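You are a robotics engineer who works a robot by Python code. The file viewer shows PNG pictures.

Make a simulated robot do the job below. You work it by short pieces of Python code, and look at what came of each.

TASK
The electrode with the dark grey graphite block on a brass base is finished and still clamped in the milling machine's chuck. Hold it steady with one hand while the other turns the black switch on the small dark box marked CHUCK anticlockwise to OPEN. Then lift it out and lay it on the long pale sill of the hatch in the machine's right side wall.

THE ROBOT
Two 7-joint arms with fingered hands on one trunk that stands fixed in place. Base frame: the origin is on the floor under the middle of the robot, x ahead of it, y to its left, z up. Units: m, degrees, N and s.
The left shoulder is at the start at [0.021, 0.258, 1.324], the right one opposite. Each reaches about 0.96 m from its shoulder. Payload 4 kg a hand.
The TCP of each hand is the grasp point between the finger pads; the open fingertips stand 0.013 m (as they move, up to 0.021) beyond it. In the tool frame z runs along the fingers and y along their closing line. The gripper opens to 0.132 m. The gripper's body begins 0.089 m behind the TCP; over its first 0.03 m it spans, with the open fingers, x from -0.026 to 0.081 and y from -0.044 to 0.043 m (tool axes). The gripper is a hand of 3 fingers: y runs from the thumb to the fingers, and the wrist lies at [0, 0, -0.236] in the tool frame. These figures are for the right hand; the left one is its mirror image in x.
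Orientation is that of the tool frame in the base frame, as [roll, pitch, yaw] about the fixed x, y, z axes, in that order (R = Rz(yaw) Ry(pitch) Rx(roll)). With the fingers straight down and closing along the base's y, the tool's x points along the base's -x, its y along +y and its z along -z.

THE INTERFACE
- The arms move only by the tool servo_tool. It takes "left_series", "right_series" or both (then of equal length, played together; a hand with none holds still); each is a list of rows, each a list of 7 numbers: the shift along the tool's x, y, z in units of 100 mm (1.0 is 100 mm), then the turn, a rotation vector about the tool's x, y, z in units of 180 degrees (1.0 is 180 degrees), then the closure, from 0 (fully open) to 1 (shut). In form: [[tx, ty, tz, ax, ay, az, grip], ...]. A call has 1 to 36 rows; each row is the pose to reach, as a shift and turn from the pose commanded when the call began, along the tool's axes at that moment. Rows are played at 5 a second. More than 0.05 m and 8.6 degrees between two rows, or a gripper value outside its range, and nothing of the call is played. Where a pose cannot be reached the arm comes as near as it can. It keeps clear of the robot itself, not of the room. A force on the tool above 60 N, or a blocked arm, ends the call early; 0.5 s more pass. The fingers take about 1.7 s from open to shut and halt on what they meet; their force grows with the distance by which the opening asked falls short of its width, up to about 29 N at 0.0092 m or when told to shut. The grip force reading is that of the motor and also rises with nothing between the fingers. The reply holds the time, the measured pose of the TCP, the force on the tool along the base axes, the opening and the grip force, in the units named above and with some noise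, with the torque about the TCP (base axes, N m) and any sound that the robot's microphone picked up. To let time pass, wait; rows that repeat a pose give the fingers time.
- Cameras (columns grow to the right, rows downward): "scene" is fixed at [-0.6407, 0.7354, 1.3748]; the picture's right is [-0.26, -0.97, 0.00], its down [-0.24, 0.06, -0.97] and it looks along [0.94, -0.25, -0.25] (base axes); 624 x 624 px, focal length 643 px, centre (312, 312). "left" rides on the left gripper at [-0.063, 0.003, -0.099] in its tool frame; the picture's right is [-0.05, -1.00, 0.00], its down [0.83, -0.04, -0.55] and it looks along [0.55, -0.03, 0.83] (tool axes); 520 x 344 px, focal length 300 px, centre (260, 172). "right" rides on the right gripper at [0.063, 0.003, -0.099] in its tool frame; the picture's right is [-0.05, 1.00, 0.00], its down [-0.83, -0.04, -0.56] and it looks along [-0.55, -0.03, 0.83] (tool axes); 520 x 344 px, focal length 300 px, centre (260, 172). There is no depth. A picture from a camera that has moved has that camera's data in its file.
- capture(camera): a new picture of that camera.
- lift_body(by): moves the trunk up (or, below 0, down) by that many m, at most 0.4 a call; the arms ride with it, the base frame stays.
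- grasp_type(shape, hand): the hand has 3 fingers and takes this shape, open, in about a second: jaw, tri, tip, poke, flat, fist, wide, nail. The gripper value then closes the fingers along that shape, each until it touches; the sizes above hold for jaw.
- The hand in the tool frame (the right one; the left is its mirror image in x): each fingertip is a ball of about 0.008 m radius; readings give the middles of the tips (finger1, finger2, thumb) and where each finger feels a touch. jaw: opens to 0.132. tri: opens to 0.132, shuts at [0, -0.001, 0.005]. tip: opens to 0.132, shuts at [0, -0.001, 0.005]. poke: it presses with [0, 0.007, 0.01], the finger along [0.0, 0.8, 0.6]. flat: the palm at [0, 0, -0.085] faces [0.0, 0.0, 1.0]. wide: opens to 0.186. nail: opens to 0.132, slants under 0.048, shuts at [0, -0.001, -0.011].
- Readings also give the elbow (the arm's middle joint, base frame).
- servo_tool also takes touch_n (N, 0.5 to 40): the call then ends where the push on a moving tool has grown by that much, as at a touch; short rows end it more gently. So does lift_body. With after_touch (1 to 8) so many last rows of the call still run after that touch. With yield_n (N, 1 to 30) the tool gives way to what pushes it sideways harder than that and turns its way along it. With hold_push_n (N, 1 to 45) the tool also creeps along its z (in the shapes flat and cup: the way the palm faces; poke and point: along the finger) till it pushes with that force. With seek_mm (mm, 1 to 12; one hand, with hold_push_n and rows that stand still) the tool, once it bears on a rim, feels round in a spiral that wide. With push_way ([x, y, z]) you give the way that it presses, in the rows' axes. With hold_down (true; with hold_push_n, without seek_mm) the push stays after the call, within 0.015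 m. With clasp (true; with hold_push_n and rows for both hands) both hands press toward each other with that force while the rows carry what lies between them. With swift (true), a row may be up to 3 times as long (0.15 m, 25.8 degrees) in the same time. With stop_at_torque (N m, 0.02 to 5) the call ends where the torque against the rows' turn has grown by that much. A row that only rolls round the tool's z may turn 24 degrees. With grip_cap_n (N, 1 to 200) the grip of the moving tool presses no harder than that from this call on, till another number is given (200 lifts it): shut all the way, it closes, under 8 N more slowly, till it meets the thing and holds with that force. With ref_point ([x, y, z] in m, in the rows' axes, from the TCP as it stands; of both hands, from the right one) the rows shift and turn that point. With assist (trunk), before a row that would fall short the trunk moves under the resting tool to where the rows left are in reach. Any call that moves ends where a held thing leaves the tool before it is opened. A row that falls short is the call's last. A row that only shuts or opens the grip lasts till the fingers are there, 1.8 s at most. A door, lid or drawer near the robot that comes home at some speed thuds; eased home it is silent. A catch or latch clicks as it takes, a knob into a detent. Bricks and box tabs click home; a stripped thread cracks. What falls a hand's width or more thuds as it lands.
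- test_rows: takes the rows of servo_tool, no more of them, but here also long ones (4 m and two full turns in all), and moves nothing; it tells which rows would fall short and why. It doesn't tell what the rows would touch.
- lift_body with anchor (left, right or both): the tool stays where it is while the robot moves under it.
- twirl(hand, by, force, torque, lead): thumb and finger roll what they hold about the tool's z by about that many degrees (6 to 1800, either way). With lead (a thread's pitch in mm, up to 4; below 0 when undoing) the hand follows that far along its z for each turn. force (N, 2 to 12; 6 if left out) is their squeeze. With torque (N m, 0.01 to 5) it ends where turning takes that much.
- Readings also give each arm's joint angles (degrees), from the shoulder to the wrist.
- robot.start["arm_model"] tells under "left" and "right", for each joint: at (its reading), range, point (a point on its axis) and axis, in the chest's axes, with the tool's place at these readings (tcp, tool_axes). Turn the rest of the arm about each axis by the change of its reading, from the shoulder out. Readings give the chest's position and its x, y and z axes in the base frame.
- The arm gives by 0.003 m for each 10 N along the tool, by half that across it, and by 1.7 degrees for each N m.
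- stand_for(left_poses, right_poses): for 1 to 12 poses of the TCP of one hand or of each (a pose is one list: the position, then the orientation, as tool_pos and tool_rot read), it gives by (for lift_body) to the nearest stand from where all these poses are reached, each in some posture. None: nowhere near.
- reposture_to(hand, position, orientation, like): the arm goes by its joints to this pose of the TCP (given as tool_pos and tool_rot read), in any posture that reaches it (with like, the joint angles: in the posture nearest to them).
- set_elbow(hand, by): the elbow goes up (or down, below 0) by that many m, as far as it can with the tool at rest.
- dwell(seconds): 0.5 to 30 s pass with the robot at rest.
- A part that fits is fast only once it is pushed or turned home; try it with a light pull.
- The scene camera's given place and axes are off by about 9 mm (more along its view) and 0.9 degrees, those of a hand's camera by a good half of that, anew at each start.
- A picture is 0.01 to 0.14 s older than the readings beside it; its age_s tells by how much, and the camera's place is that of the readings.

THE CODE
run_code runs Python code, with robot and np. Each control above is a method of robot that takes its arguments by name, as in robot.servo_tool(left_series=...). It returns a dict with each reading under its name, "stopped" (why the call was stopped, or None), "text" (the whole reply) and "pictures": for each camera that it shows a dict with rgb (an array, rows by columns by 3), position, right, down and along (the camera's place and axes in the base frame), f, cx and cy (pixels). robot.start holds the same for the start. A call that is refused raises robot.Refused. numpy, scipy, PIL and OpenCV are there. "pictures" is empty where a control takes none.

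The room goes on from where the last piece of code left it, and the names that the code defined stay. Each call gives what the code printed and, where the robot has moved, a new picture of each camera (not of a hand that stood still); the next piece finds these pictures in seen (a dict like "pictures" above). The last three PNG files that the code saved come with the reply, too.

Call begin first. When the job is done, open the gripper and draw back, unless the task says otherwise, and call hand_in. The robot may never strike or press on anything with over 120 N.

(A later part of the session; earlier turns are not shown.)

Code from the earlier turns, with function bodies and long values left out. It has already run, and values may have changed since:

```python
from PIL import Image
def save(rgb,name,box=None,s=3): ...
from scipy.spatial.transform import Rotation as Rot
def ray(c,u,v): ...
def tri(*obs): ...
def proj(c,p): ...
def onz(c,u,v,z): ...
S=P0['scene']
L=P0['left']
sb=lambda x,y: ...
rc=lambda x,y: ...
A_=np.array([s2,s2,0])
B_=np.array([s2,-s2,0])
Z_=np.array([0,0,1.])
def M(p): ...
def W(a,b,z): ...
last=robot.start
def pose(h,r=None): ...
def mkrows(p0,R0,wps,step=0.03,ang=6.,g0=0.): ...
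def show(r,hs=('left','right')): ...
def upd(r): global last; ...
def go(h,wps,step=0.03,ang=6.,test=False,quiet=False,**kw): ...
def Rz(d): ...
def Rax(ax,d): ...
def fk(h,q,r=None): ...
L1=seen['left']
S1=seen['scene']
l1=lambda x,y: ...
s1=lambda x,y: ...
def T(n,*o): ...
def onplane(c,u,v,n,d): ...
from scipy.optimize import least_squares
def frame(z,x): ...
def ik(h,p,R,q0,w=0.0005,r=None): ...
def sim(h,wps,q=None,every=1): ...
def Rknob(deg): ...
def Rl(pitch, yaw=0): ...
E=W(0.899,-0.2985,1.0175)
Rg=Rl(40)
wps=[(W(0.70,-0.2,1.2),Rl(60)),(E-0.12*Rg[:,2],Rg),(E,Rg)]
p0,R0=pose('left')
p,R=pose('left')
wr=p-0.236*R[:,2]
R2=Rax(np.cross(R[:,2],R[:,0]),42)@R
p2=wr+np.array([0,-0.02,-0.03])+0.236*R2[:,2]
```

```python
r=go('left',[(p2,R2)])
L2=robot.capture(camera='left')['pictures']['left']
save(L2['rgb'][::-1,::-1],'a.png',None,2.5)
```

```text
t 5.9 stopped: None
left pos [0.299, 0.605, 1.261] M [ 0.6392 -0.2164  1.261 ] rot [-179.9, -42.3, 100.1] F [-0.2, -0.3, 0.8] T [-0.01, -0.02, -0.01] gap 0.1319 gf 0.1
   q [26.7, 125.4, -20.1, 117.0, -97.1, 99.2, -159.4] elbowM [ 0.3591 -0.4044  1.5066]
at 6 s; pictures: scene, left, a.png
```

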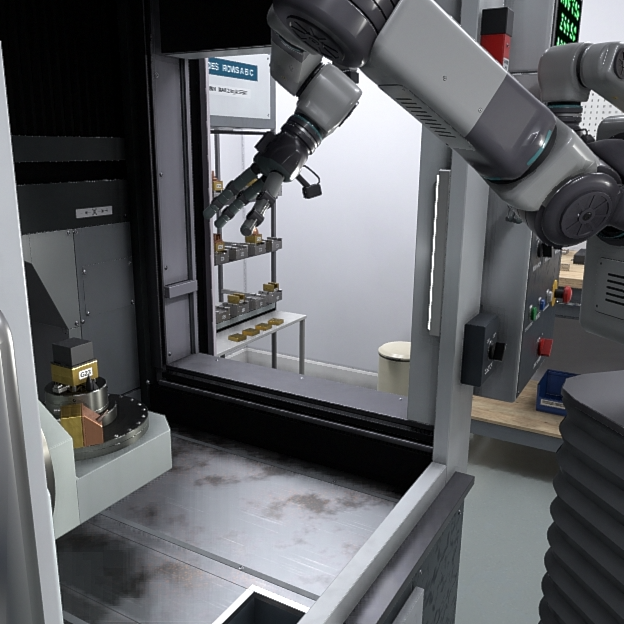

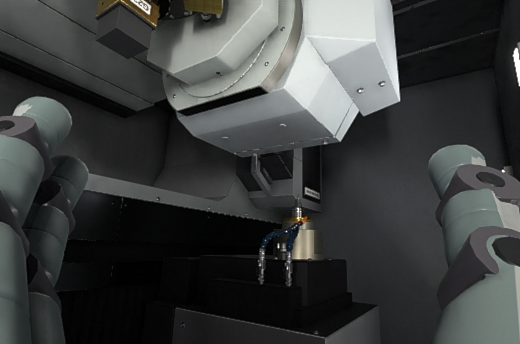

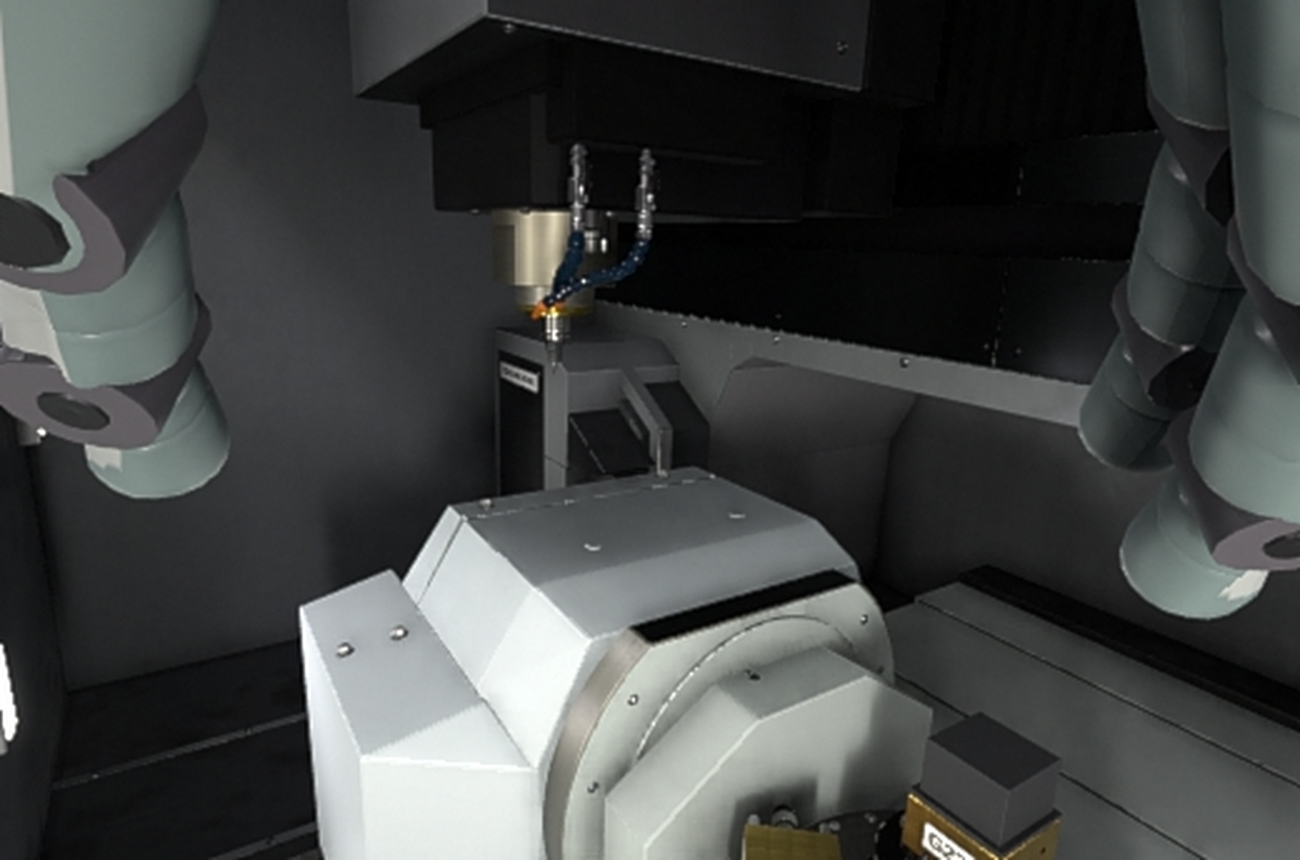

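```python
def Rdown(ang): # hand down, tool x at base angle ang
    t=np.radians(ang);return frame(-Z_,[np.cos(t),np.sin(t),0])
w1=[(W(0.60,-0.15,1.21),Rdown(140)),(W(0.62,-0.12,1.2),Rdown(220))]
w2=[(W(0.66,-0.08,1.17),Rdown(315))]
sim('left',w1+w2,every=3)
r=go('left',w1,ang=8)
r=go('left',w2,ang=8)
L3=robot.capture(camera='left')['pictures']['left']
save(L3['rgb'][::-1,::-1],'a.png',None,2.5)
```

```text
0 [  27.  122.  -20.  114.  -91.  100. -153.] 0.0 elb [ 0.37 -0.41  1.49] wr [ 0.56 -0.09  1.45]
3 [  37.  118.  -32.  109.  -74.   93. -135.] 0.0 elb [ 0.37 -0.43  1.46] wr [ 0.6  -0.13  1.45]
6 [  37.  119.  -36.  108.  -67.   86. -107.] 0.0 elb [ 0.37 -0.43  1.46] wr [ 0.61 -0.14  1.44]
9 [ 30. 120. -32. 107. -65.  83. -73.] 0.0 elb [ 0.38 -0.42  1.47] wr [ 0.61 -0.13  1.44]
12 [ 21. 122. -27. 105. -61.  78. -39.] 0.0 elb [ 0.39 -0.4   1.49] wr [ 0.63 -0.12  1.43]
15 [ 11. 126. -24. 103. -56.  73.  -6.] 0.0 elb [ 0.4  -0.37  1.51] wr [ 0.64 -0.1   1.42]
18 [  2. 131. -22. 100. -49.  67.  26.] 0.0 elb [ 0.4  -0.33  1.54] wr [ 0.65 -0.09  1.41]
t 10.0 stopped: None
left pos [0.3527, 0.5237, 1.1998] M [ 0.6197 -0.1209  1.1998] rot [-179.8, -0.2, -139.9] F [-0.4, -0.5, -0.7] T [-0.01, 0.01, -0.01] gap 0.1319 gf 0.0
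   q [27.7, 119.5, -29.4, 106.0, -64.4, 82.5, -49.5] elbowM [ 0.3834 -0.4155  1.471 ]
t 12.7 stopped: None
left pos [0.4118, 0.5243, 1.1718] M [ 0.6619 -0.0795  1.1718] rot [180.0, -0.3, -45.1] F [0.0, -0.5, -0.1] T [0.0, 0.02, 0.0] gap 0.1319 gf 0.1
   q [2.3, 128.0, -19.6, 99.4, -52.8, 68.9, 40.4] elbowM [ 0.4093 -0.3396  1.5243]
at 13 s; pictures: scene, left, a.png
```

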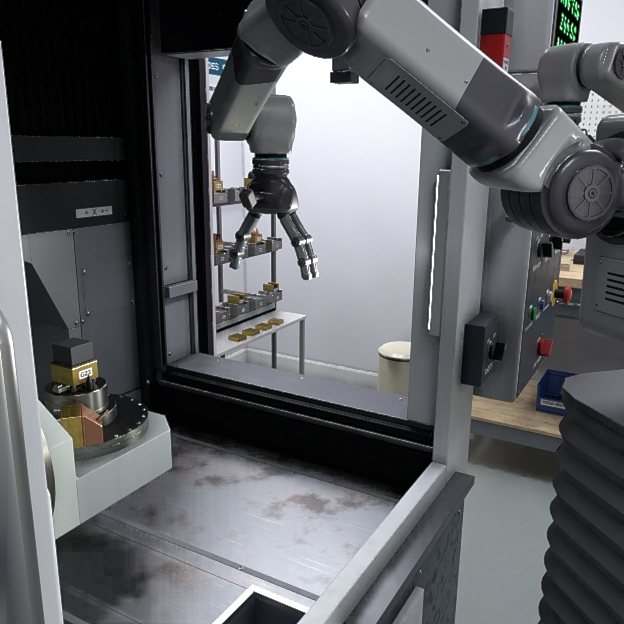

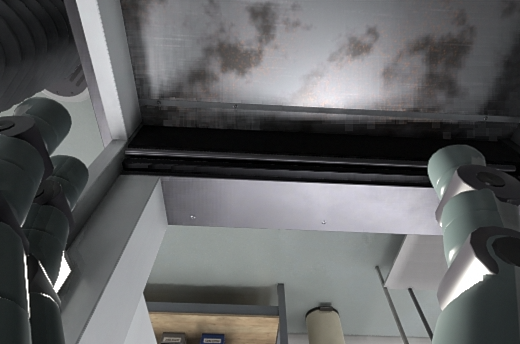

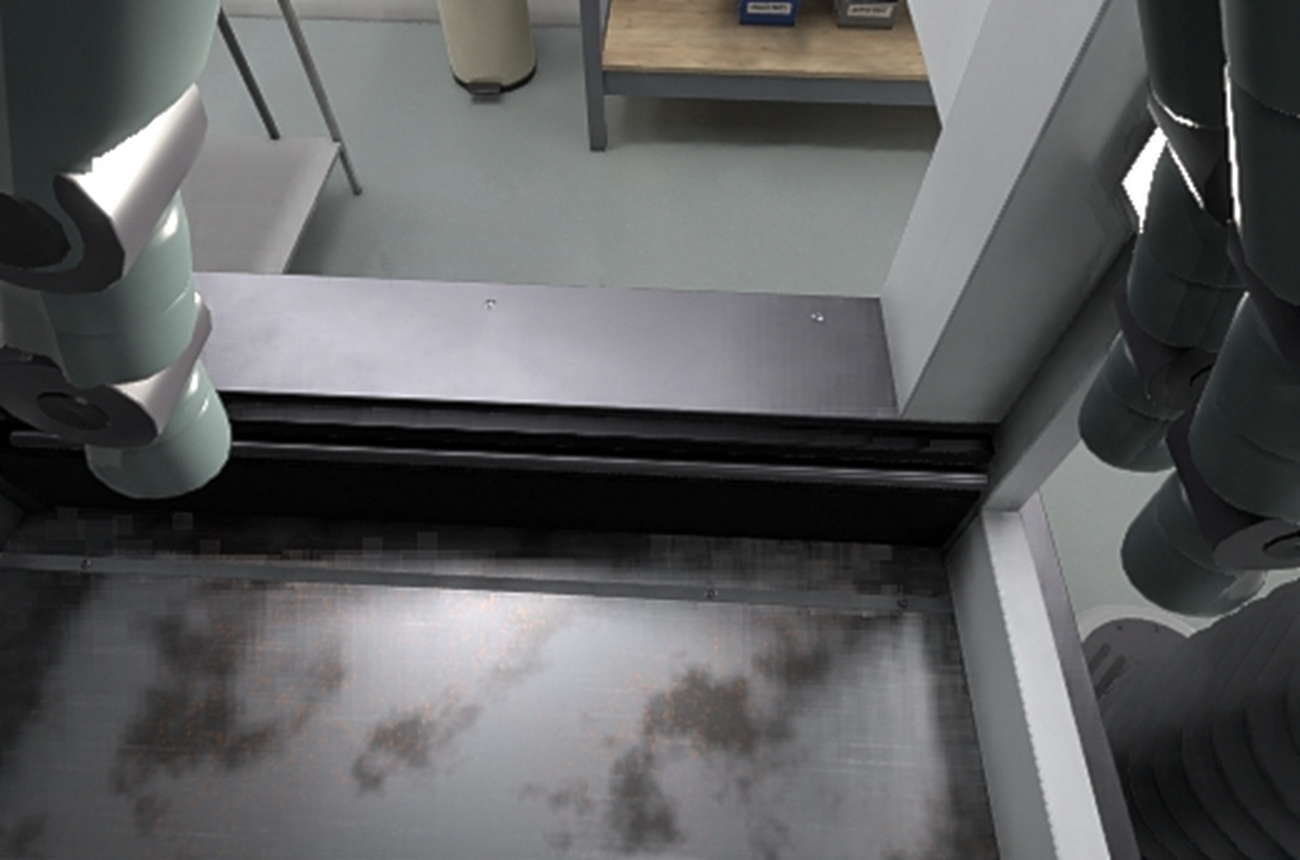

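```python
S3=seen['scene']
l3=lambda x,y:(L3,520-x/2.5,344-y/2.5)
p1=T('screw mid',l3(490,303),(S3,302,378))
p2_=T('screw near',l3(817,317),(S3,400.7,398.7))
T('sill near inner corner',l3(902,415),(S3,407,420))
zs=(p1[2]+p2_[2])/2
for n,(x,y) in dict(inner1=(230,391),inner2=(902,415),outer1=(200,272),outer2=(880,298),post=(993,424)).items():
    print(n,M(onz(*l3(x,y),zs)))
for u,v in[(168,366),(407,420),(196,353),(300,394)]:print(M(onz(S3,u,v,zs)))
save(S3['rgb'],'a.png',(150,320,450,470),4)
```

```text
screw mid M [0.7983 0.2503 0.8508] W [0.7415 0.3875 0.8508] err 0.003
screw near M [0.55   0.2526 0.847 ] W [0.5675 0.2103 0.847 ] err 0.0027
sill near inner corner M [0.4985 0.1644 0.8438] W [0.4688 0.2362 0.8438] err 0.0005
inner1 [0.9688 0.1569 0.8489]
inner2 [0.5008 0.1603 0.8489]
outer1 [1.0352 0.2709 0.8489]
outer2 [0.5027 0.2701 0.8489]
post [0.44   0.1559 0.8489]
[1.1335 0.1667 0.8489]
[0.4943 0.1544 0.8489]
[1.141  0.2833 0.8489]
[0.7515 0.1685 0.8489]
at 13 s; pictures: a.png
```

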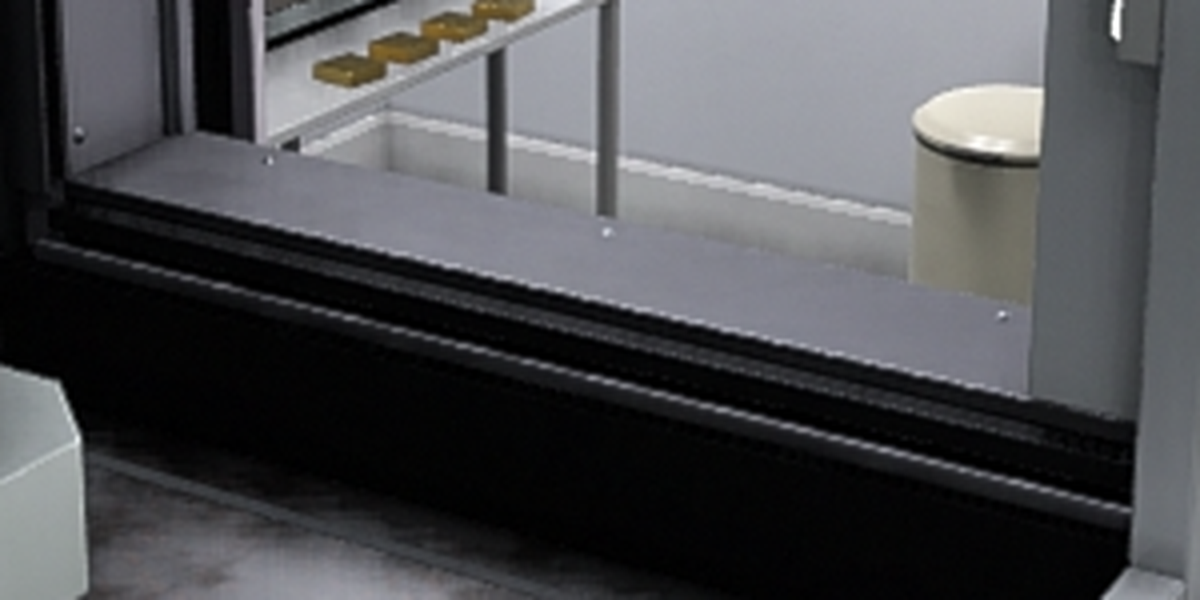

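```python
Rg=Rl(42)
w1=[(W(0.68,-0.15,1.18),Rdown(225))]
w2=[(E-0.14*Rg[:,2]+0.02*Z_,Rg)]
sim('left',w1+w2,every=3)
r=go('left',w1,ang=8)
r=go('left',w2,ang=6)
L4=robot.capture(camera='left')['pictures']['left']
save(L4['rgb'],'a.png',None,2.5)
```

```text
0 [  4. 126. -20.  99. -55.  71.  29.] 0.0 elb [ 0.41 -0.35  1.52] wr [ 0.66 -0.09  1.41]
3 [ 11. 121. -23.  97. -60.  76.  -6.] 0.0 elb [ 0.41 -0.38  1.49] wr [ 0.67 -0.12  1.41]
6 [ 18. 117. -27.  95. -64.  79. -41.] 0.0 elb [ 0.41 -0.39  1.47] wr [ 0.68 -0.14  1.42]
9 [ 34. 126. -51. 103. -77.  52. -54.] 0.0 elb [ 0.35 -0.43  1.49] wr [ 0.64 -0.22  1.37]
t 15.5 stopped: None
left pos [0.3741, 0.585, 1.1791] M [ 0.6782 -0.1491  1.1791] rot [179.9, 0.4, -135.2] F [-0.1, 0.3, 0.2] T [0.0, 0.0, 0.01] gap 0.1319 gf 0.1
   q [22.2, 116.9, -29.8, 96.0, -66.0, 80.5, -52.8] elbowM [ 0.399  -0.4044  1.4658]
t 17.7 stopped: None
left pos [0.349, 0.7733, 1.1314] M [ 0.7936 -0.3     1.1314] rot [179.6, 47.8, -135.4] F [-0.8, 0.1, -0.3] T [-0.04, -0.02, -0.01] gap 0.1319 gf 0.1
   q [38.3, 128.4, -65.0, 105.0, -107.2, 24.6, -33.7] elbowM [ 0.3256 -0.4407  1.4845]
at 18 s; pictures: scene, left, a.png
```

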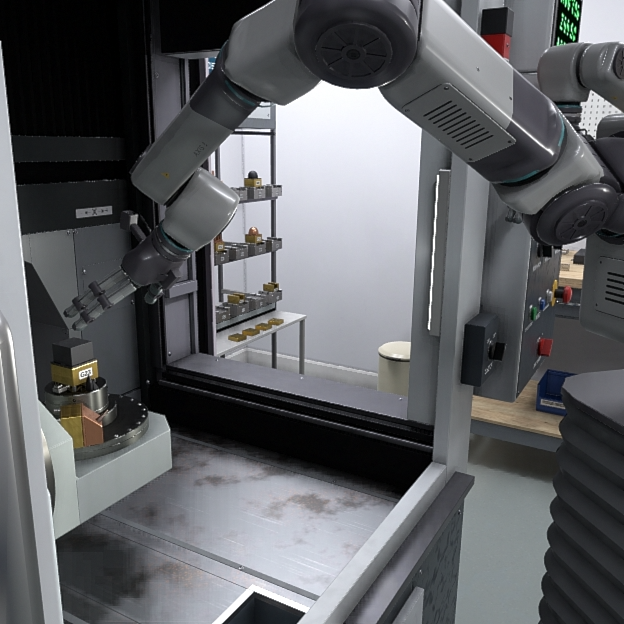

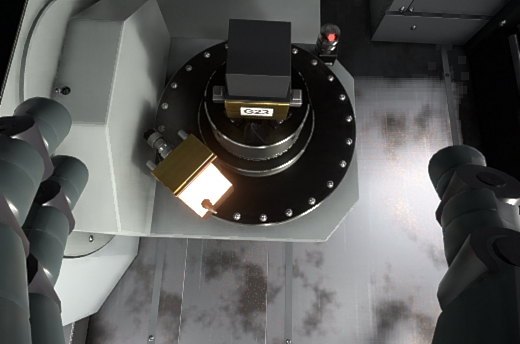

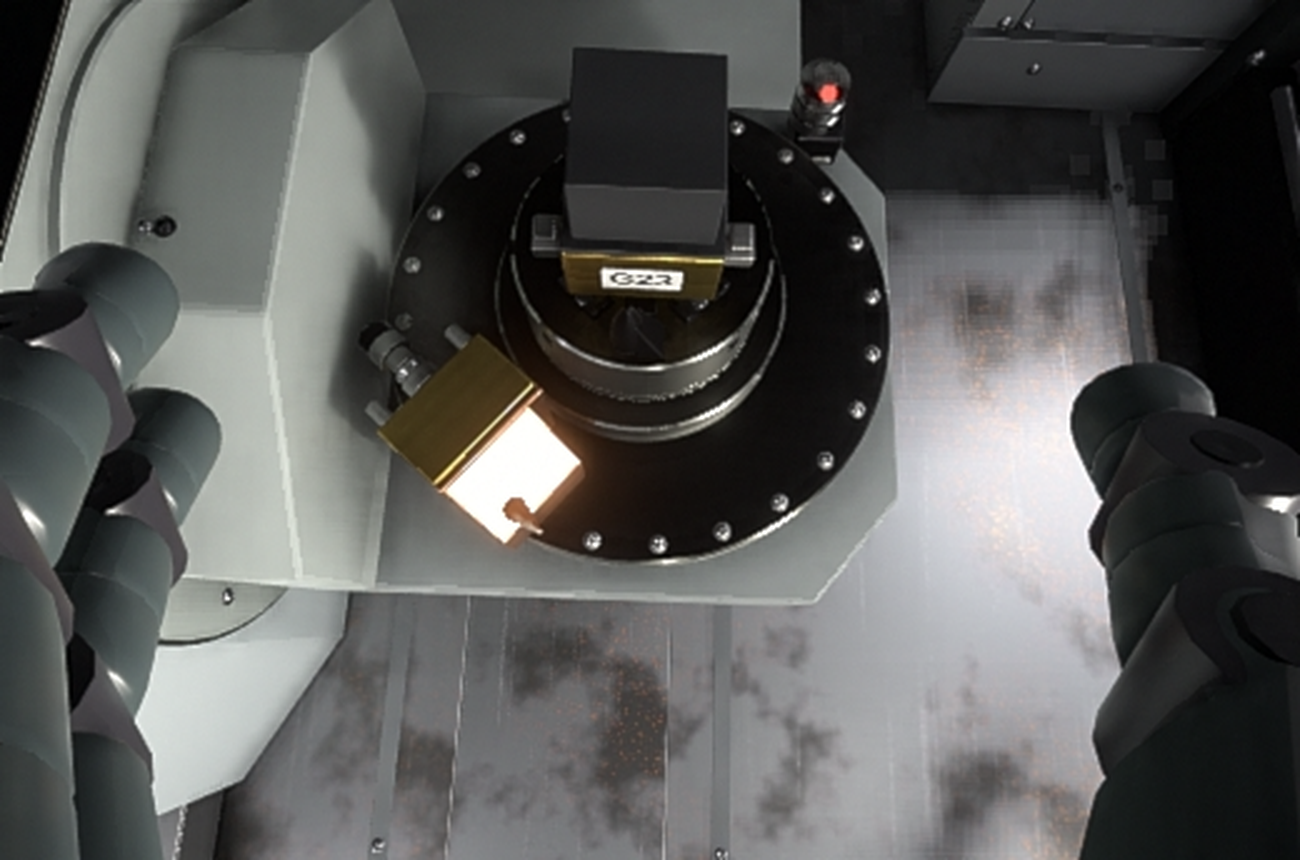

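```python
R5=Rl(20)
r=go('left',[(W(0.78,-0.2985,1.05),R5,0.3)],ang=5)
robot.dwell(seconds=0.6)
c=robot.capture(camera='left');L5=c['pictures']['left'];print(c['text'])
print(r['left_fingertips'])
save(L5['rgb'],'a.png',(180,0,340,160),6)
save(L4['rgb'],'b.png',(180,0,340,160),6)
```

```text
t 19.9 stopped: None
left pos [0.342, 0.7626, 1.0496] M [ 0.7811 -0.2974  1.0496] rot [179.8, 69.9, -134.8] F [0.1, 0.8, -0.4] T [0.01, 0.04, 0.01] gap 0.0889 gf 0.1
   q [124.6, 140.3, -121.4, 115.2, -163.8, 34.5, -38.0] elbowM [ 0.2263 -0.4745  1.1775]
taken
[[-0.0124, 0.0537, 0.0049], [0.012, 0.053, 0.0051], [0.0002, -0.0546, 0.0036]]
at 21 s; pictures: scene, left, a.png, b.png
```

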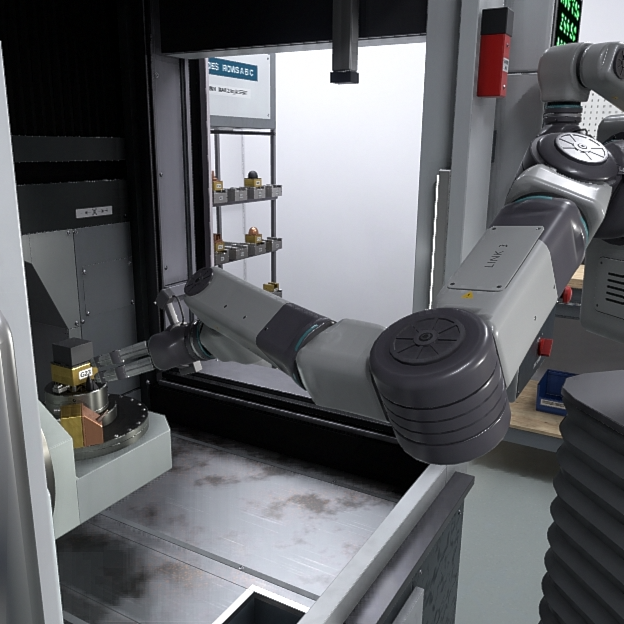

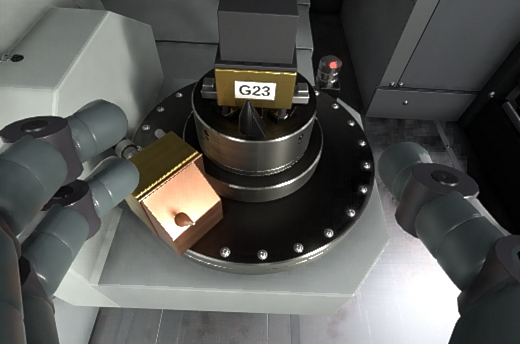

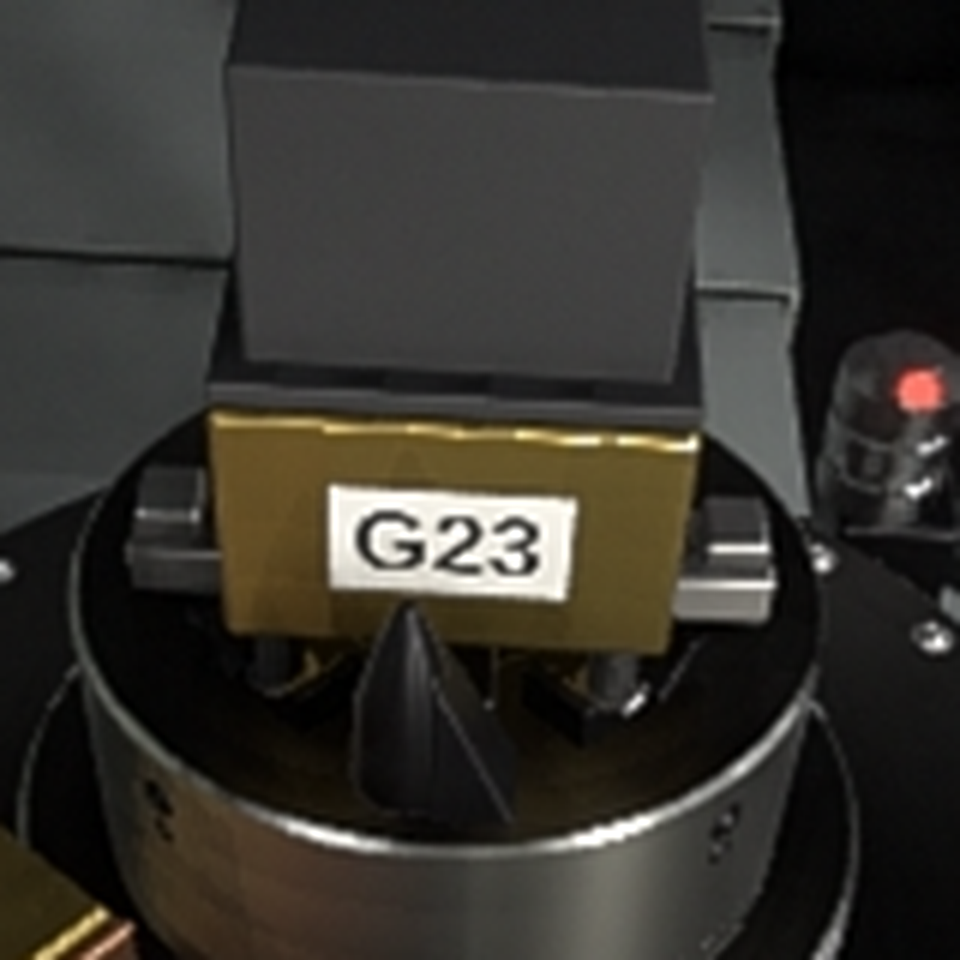

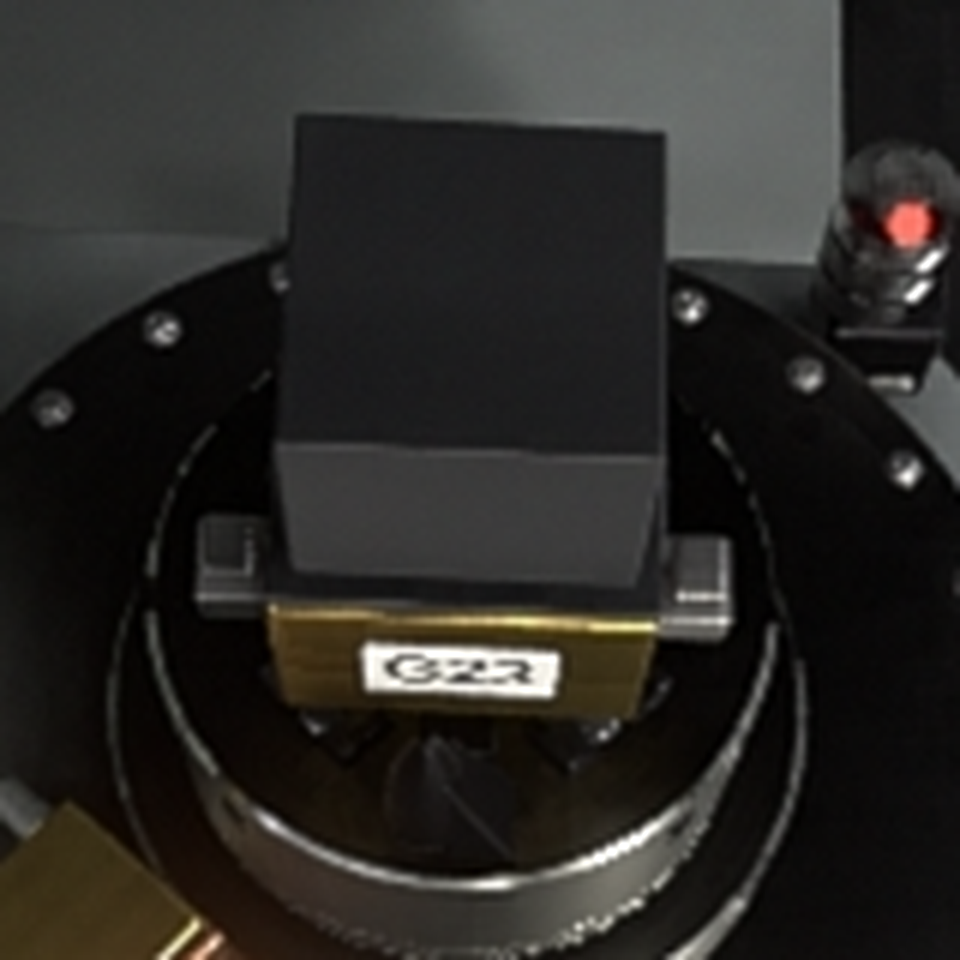

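```python
cr=lambda x,y:(180+x/6,y/6)
l1p=lambda x,y:(80+x/6,170+y/6)
s1p=lambda x,y:(30+x/10,325+y/10)
l2p=lambda x,y:(520-x/2.5,344-y/2.5)
obs=[]
for n,uv in dict(gFL=(231,66),gFR=(712,96),bFL=(212,411),bFR=(700,432),cFL=(228,632),cFR=(668,654),lab=(453,543),tip=(412,600),led=(920,388)).items(): obs.append((n,L5,cr(*uv),'h'))
for n,uv in dict(gFL=(277,441),gFR=(664,457),gBL=(297,114),gBR=(665,133),bFL=(268,603),bFR=(657,619),cFL=(286,704),cFR=(638,720),lab=(461,672),tip=(433,740),led=(908,222)).items(): obs.append((n,L4,cr(*uv),'h'))
for n,uv in dict(gFR=(350,708),gFL=(475,795),gBR=(230,763),gBL=(345,843),bFR=(391,585),bFL=(526,684),cFR=(432,488),cFL=(555,585),lab=(480,585),led=(38,410)).items(): obs.append((n,L1,l1p(*uv),'h'))
for n,uv in dict(gFR=(1004,793),gFL=(931,739),gBR=(1061,761),gBL=(981,713)).items(): obs.append((n,L2,l2p(*uv),'h'))
for n,uv in dict(gFR=(622,165),gFL=(408,232),gBR=(440,122),gBL=(220,190),bFR=(672,350),bFL=(422,437),cFR=(686,520),cFL=(437,612),lab=(557,484),tip=(588,497)).items(): obs.append((n,S1,s1p(*uv),'s'))
obs+= [('ch',S,(254,586),'s'),('ch',L,(197.6,64),'h'),('ch',L1,(294,86),'h'),('s1',S3,(301.7,378),'s'),('s2',S3,(400.7,398.8),'s'),('s1',L3,l2p(490,303),'h'),('s2',L3,l2p(817,317),'h')]
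names=sorted({o[0] for o in obs})
def corr(c,d):
    Rc=np.array([c['right'],c['down'],c['along']]).T
    R2=Rc@Rot.from_rotvec(d[3:]).as_matrix()
    return {**c,'position':np.array(c['position'])+Rc@d[:3],'right':R2[:,0],'down':R2[:,1],'along':R2[:,2]}
X0=np.array([tri(*[(o[1],*o[2]) for o in obs if o[0]==n])[0] for n in names])
views=[L,L1,L2,L3,L4,L5]
def res(x):
    dh,ds=x[:6],x[6:12];dv=x[12:48].reshape(6,6);X=x[48:].reshape(-1,3);out=[]
    cs={id(v):corr(v,dh+dv[i]) for i,v in enumerate(views)};cS=corr(S,ds)
    for n,c,uv,k in obs: out+=list((proj(cs[id(c)] if k=='h' else cS,X[names.index(n)])-uv)/0.5)
    return np.r_[out,dh[:3]/0.003,dh[3:]/0.006,ds[:3]/0.006,ds[3:]/0.01,(dv/np.array([.0005]*3+[.002]*3)).ravel()]
sol=least_squares(res,np.r_[np.zeros(48),X0.ravel()],x_scale=0.001)
dhL=sol.x[:6];dS=sol.x[6:12];print(dhL,dS,np.abs(sol.fun).max(),sol.cost)
cov=np.linalg.inv(sol.jac.T@sol.jac);sd=np.sqrt(np.diag(cov))[48:].reshape(-1,3)
XX=dict(zip(names,sol.x[48:].reshape(-1,3)))
for i,n in enumerate(names): print(n,M(XX[n]),'raw',M(X0[i]),sd[i])
```

```text
[ 0.001  -0.0015  0.0067 -0.0051 -0.0023  0.0022] [-0.0007  0.0036  0.0036 -0.0049 -0.0001 -0.0077] 2.797855198272316 28.418045968836466
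bFL [ 0.8752 -0.3261  1.0244] raw [ 0.8732 -0.3255  1.0317] [0.0008 0.0012 0.0013]
bFR [ 0.8749 -0.276   1.0252] raw [ 0.8734 -0.2754  1.0322] [0.0009 0.0011 0.0013]
cFL [ 0.8747 -0.3261  0.9948] raw [ 0.8728 -0.3253  1.0018] [0.0008 0.0012 0.0014]
cFR [ 0.874  -0.2754  0.9957] raw [ 0.8723 -0.275   1.0026] [0.0009 0.0011 0.0014]
ch [ 0.577  -0.2612  0.6993] raw [ 0.579  -0.2578  0.7053] [0.0014 0.0013 0.0031]
gBL [ 0.9219 -0.3225  1.0568] raw [ 0.9217 -0.3199  1.0622] [0.0009 0.0014 0.0013]
gBR [ 0.9206 -0.2796  1.0576] raw [ 0.92   -0.2771  1.0632] [0.001  0.0013 0.0012]
gFL [ 0.8785 -0.3223  1.0574] raw [ 0.878  -0.3209  1.0621] [0.0008 0.0012 0.0011]
gFR [ 0.8778 -0.2797  1.0577] raw [ 0.8776 -0.278   1.0621] [0.0008 0.0011 0.0011]
lab [ 0.874  -0.3009  1.0099] raw [ 0.8724 -0.3005  1.0167] [0.0008 0.0012 0.0013]
led [ 0.9944 -0.221   0.9519] raw [ 0.9982 -0.2197  0.9526] [0.0017 0.0015 0.0018]
s1 [0.8039 0.2643 0.8345] raw [0.7984 0.2498 0.851 ] [0.0059 0.0029 0.0052]
s2 [0.5501 0.2596 0.8368] raw [0.55   0.2527 0.8468] [0.003  0.0036 0.0044]
tip [ 0.8632 -0.3047  1.0109] raw [ 0.8594 -0.3055  1.0204] [0.0008 0.0012 0.0014]
at 21 s; pictures: none, as the robot has not moved
```

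```python
from PIL import ImageDraw
def toolcam(c,p,R):
    return {**c,'position':R.T@(np.array(c['position'])-p),'right':R.T@np.array(c['right']),'down':R.T@np.array(c['down']),'along':R.T@np.array(c['along'])}
p,R=pose('left');CL=toolcam(L5,p,R);print(CL['position'],CL['right'],CL['down'],CL['along'])
def drawtips(c,CT,tips,d,name,s=3):
    im=Image.fromarray(c['rgb']).resize((520*s,344*s),Image.LANCZOS);dr=ImageDraw.Draw(im)
    for cc,col in((CT,'red'),(corr(CT,d),'lime')):
        for t in tips:
            uv=proj(cc,t)*s;z=(np.array(t)-cc['position'])@cc['along'];rr=cc['f']*0.008/z*s
            dr.ellipse([uv[0]-rr,uv[1]-rr,uv[0]+rr,uv[1]+rr],outline=col);dr.ellipse([uv[0]-2,uv[1]-2,uv[0]+2,uv[1]+2],fill=col)
    im.save(name)
drawtips(L4,CL,[[-0.012,0.074,0.005],[0.012,0.074,0.005],[0,-0.075,0.004]],dhL,'a.png')
drawtips(L5,CL,[[-0.012,0.0533,0.005],[0.012,0.0533,0.005],[0,-0.0544,0.004]],dhL,'b.png')
```

```text
[-0.0622  0.005  -0.0977] [-0.0538 -0.9986 -0.0005] [ 0.8309 -0.0446 -0.5547] [ 0.5538 -0.0303  0.8321]
at 21 s; pictures: a.png, b.png
```

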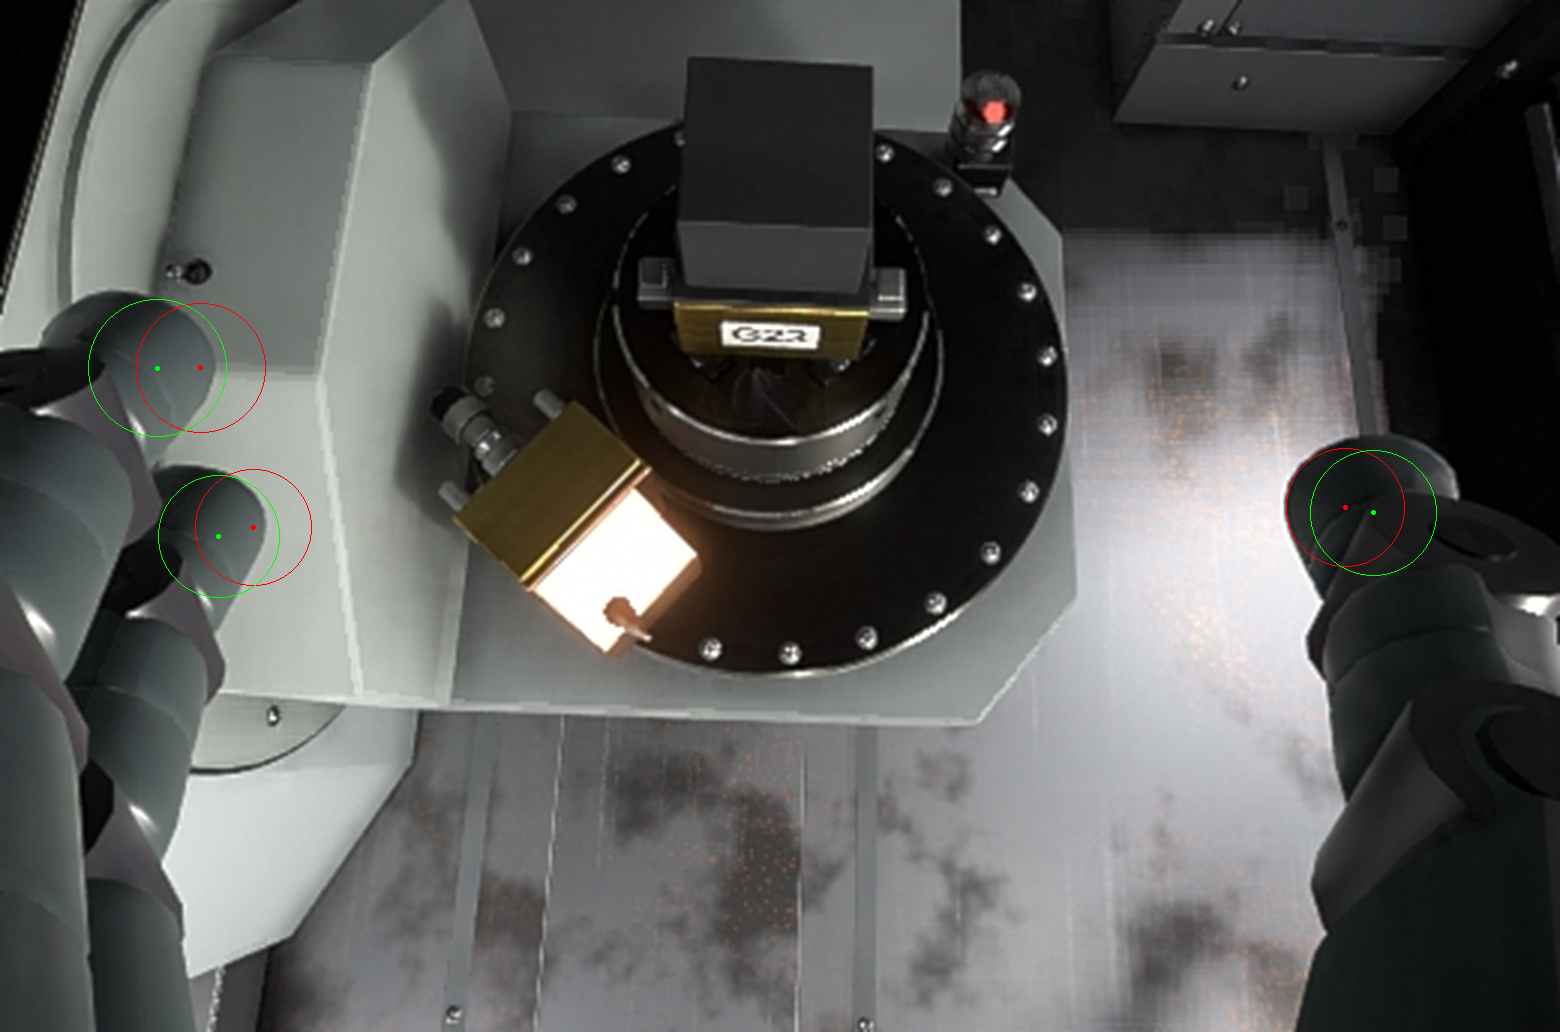

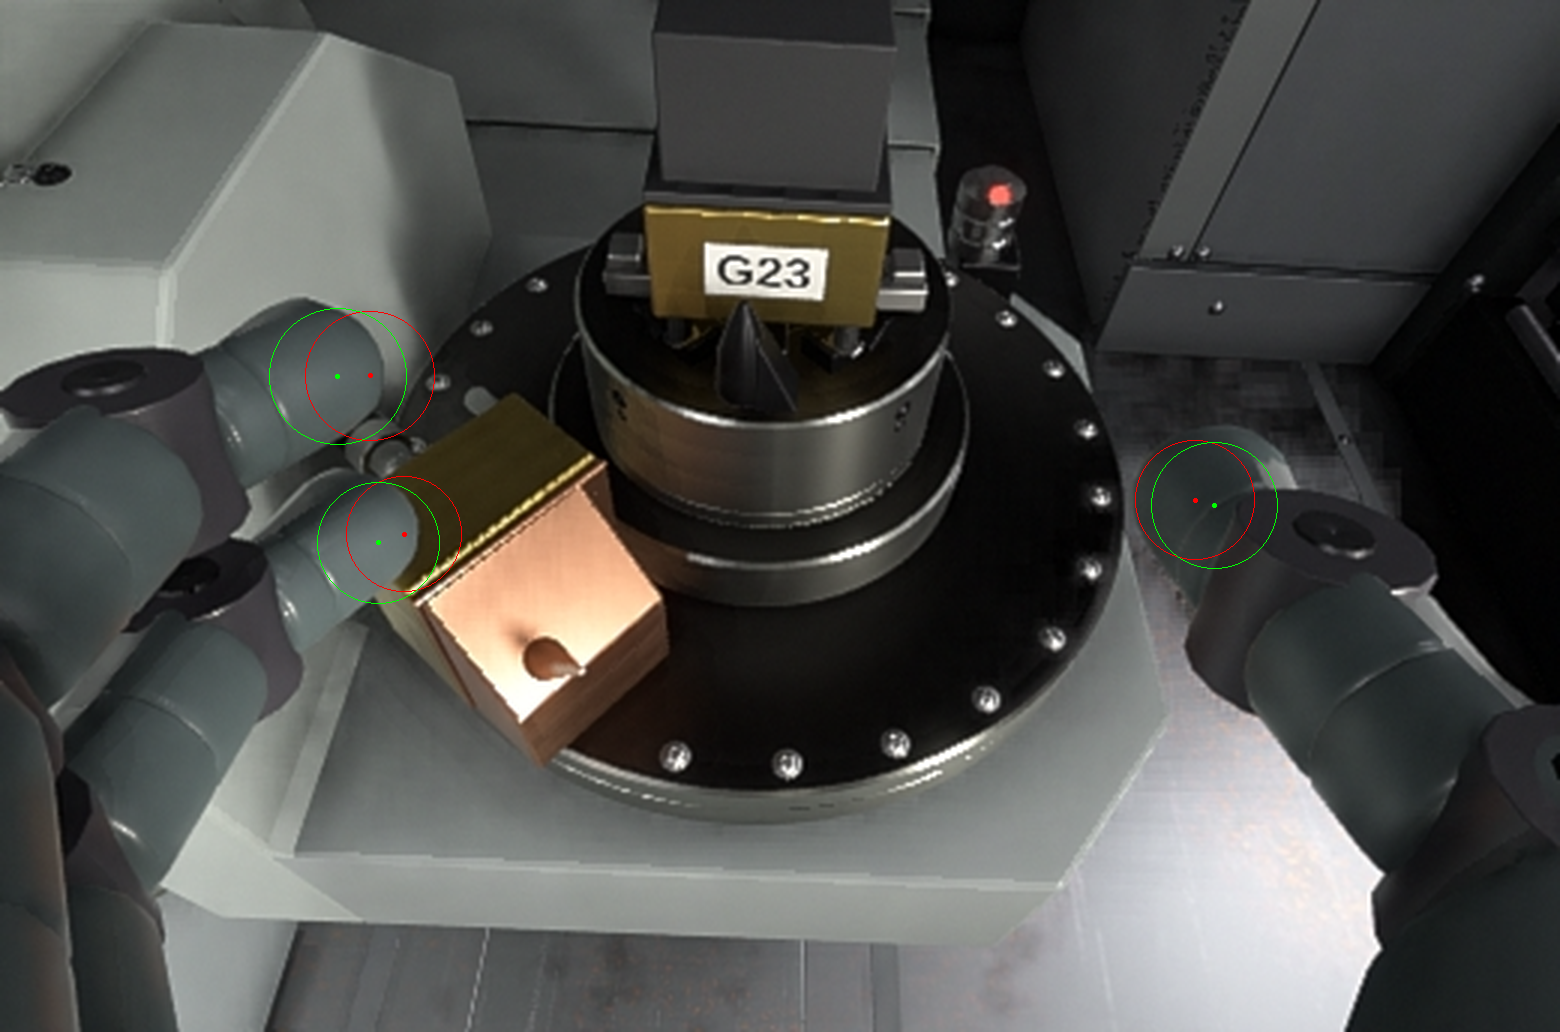

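```python
cL=lambda c:corr(c,dhL);cS=corr(S,dS)
T('prism R top front outer',(cL(L5),*cr(768,543)),(cL(L4),*cr(726,597)))
T('prism L top front outer',(cL(L5),*cr(136,513)),(cL(L4),*cr(205,573)))
p,R=pose('right')
wa=[(W(0.23,0.2,1.22),R,0.6),(W(0.22,0.2,0.95),R,0.6)]
wb=[(W(0.26,0.228,0.997),Rknob(45),0.6)]
sim('right',wa+wb)
print(robot.test_rows(right_series=mkrows(p,R,wa+wb,0.03,6))['text'])
```

```text
prism R top front outer M [ 0.8949 -0.2621  0.9953] W [0.4475 0.8181 0.9953] err 0.001
prism L top front outer M [ 0.8951 -0.3393  0.9947] W [0.393  0.8729 0.9947] err 0.0013
0 [  93.   20.  -68.  129.  106. -106.   22.] 0.0 elb [0.   0.49 1.35] wr [0.23 0.2  1.46]
1 [  89.   21.  -74.  132.   98. -102.   22.] 0.0 elb [-0.    0.5   1.32] wr [0.23 0.2  1.4 ]
2 [ 85.  23. -81. 134.  90. -99.  21.] 0.0 elb [-0.01  0.5   1.29] wr [0.23 0.2  1.35]
3 [ 81.  23. -88. 134.  82. -95.  20.] 0.0 elb [-0.02  0.5   1.27] wr [0.22 0.2  1.29]
4 [ 77.  24. -95. 133.  73. -91.  19.] 0.0 elb [-0.02  0.49  1.24] wr [0.22 0.2  1.24]
5 [  74.   24. -101.  130.   66.  -87.   18.] 0.0 elb [-0.03  0.49  1.22] wr [0.22 0.2  1.19]
6 [  72.   29. -104.  136.   51.  -82.   21.] 0.0 elb [-0.06  0.5   1.21] wr [0.18 0.2  1.19]
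7 [  69.   35. -108.  140.   34.  -77.   23.] 0.0 elb [-0.1   0.51  1.2 ] wr [0.14 0.21 1.18]
8 [  65.   40. -111.  142.   15.  -71.   25.] 0.0 elb [-0.13  0.51  1.19] wr [0.1  0.21 1.16]
9 [  60.   45. -114.  141.   -4.  -63.   29.] 0.0 elb [-0.17  0.5   1.17] wr [0.07 0.21 1.14]
10 [  54.   48. -114.  137.  -24.  -55.   36.] 0.0 elb [-0.2   0.49  1.16] wr [0.05 0.22 1.11]
11 [  49.   50. -113.  131.  -45.  -48.   49.] 0.0 elb [-0.22  0.49  1.15] wr [0.03 0.22 1.08]
12 [  47.   50. -112.  123.  -66.  -47.   66.] 0.0 elb [-0.22  0.48  1.15] wr [0.02 0.22 1.04]
13 [  48.   48. -112.  116.  -82.  -52.   81.] 0.0 elb [-0.21  0.48  1.14] wr [0.02 0.23 1.  ]
every row is in reach
right fingertips at the last pose, as now bent (base frame): [[0.305, 0.067, 1.042], [0.317, 0.055, 1.059], [0.385, -0.014, 0.946]]
at 21 s; pictures: scene
```

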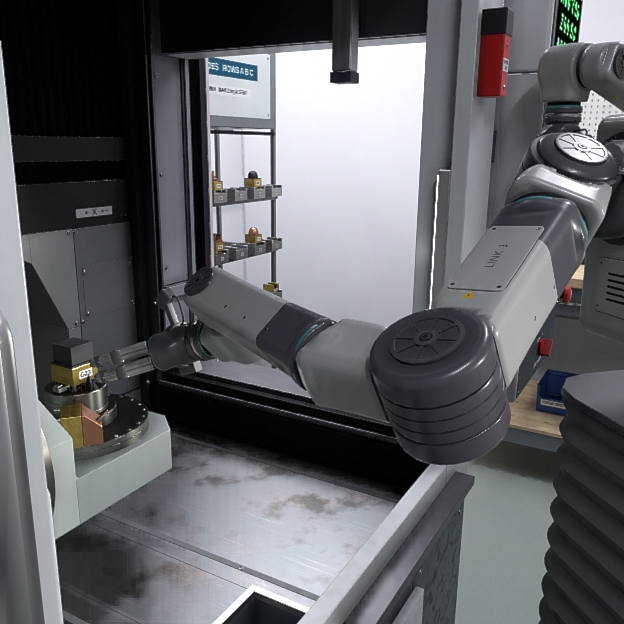

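```python
r=go('right',wa,step=0.025)
R1=robot.capture(camera='right')['pictures']['right']
```

```text
t 24.3 stopped: None
right pos [0.2971, 0.0132, 0.953] M [0.2194 0.2007 0.953 ] rot [-180.0, -0.2, 180.0] F [-0.7, -0.8, 0.5] T [0.01, -0.01, 0.02] gap 0.0519 gf 0.1
   q [80.2, 23.7, -105.2, 131.2, 68.7, -82.5, 20.3] elbowM [-0.0222  0.4985  1.2501]
at 24 s; pictures: scene, right
```

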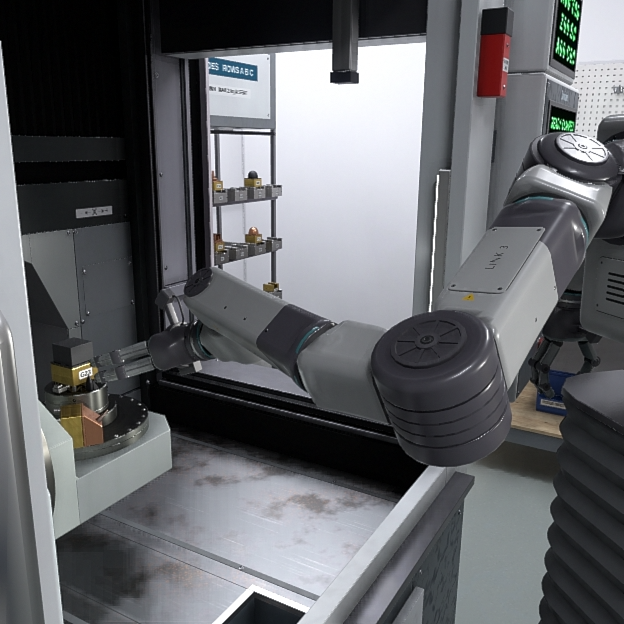

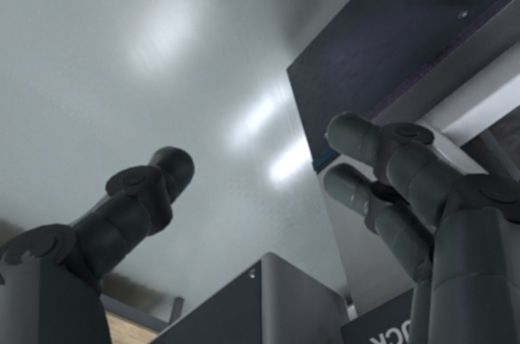

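```python
Rh=Rax(B_,-35)@Rknob(45); print(M(Rh[:,2]))
if Rh[2,2]>0: Rh=Rax(B_,35)@Rknob(45)
r=go('right',[(W(0.26,0.22,0.96),Rh,0.6)],ang=5)
robot.dwell(seconds=0.5)
R2_=robot.capture(camera='right')['pictures']['right']
save(R2_['rgb'],'a.png',None,2.5)
go('right',[(W(0.275,0.228,0.99),Rknob(45),0.6)],test=True)
```

```text
[ 0.8192 -0.     -0.5736]
t 27.1 stopped: None
right pos [0.3395, 0.0271, 0.9591] M [0.2592 0.2209 0.9591] rot [135.0, 35.4, 164.9] F [0.4, 0.2, 0.3] T [-0.02, 0.02, 0.0] gap 0.0519 gf 0.0
   q [60.1, 44.8, -119.3, 133.3, -22.7, -55.2, 40.8] elbowM [-0.1736  0.5035  1.1764]
every row is in reach
right fingertips at the last pose, as now bent (base frame): [[0.336, 0.06, 1.005], [0.347, 0.048, 1.022], [0.376, 0.019, 0.965]]
at 28 s; pictures: scene, right, a.png
```

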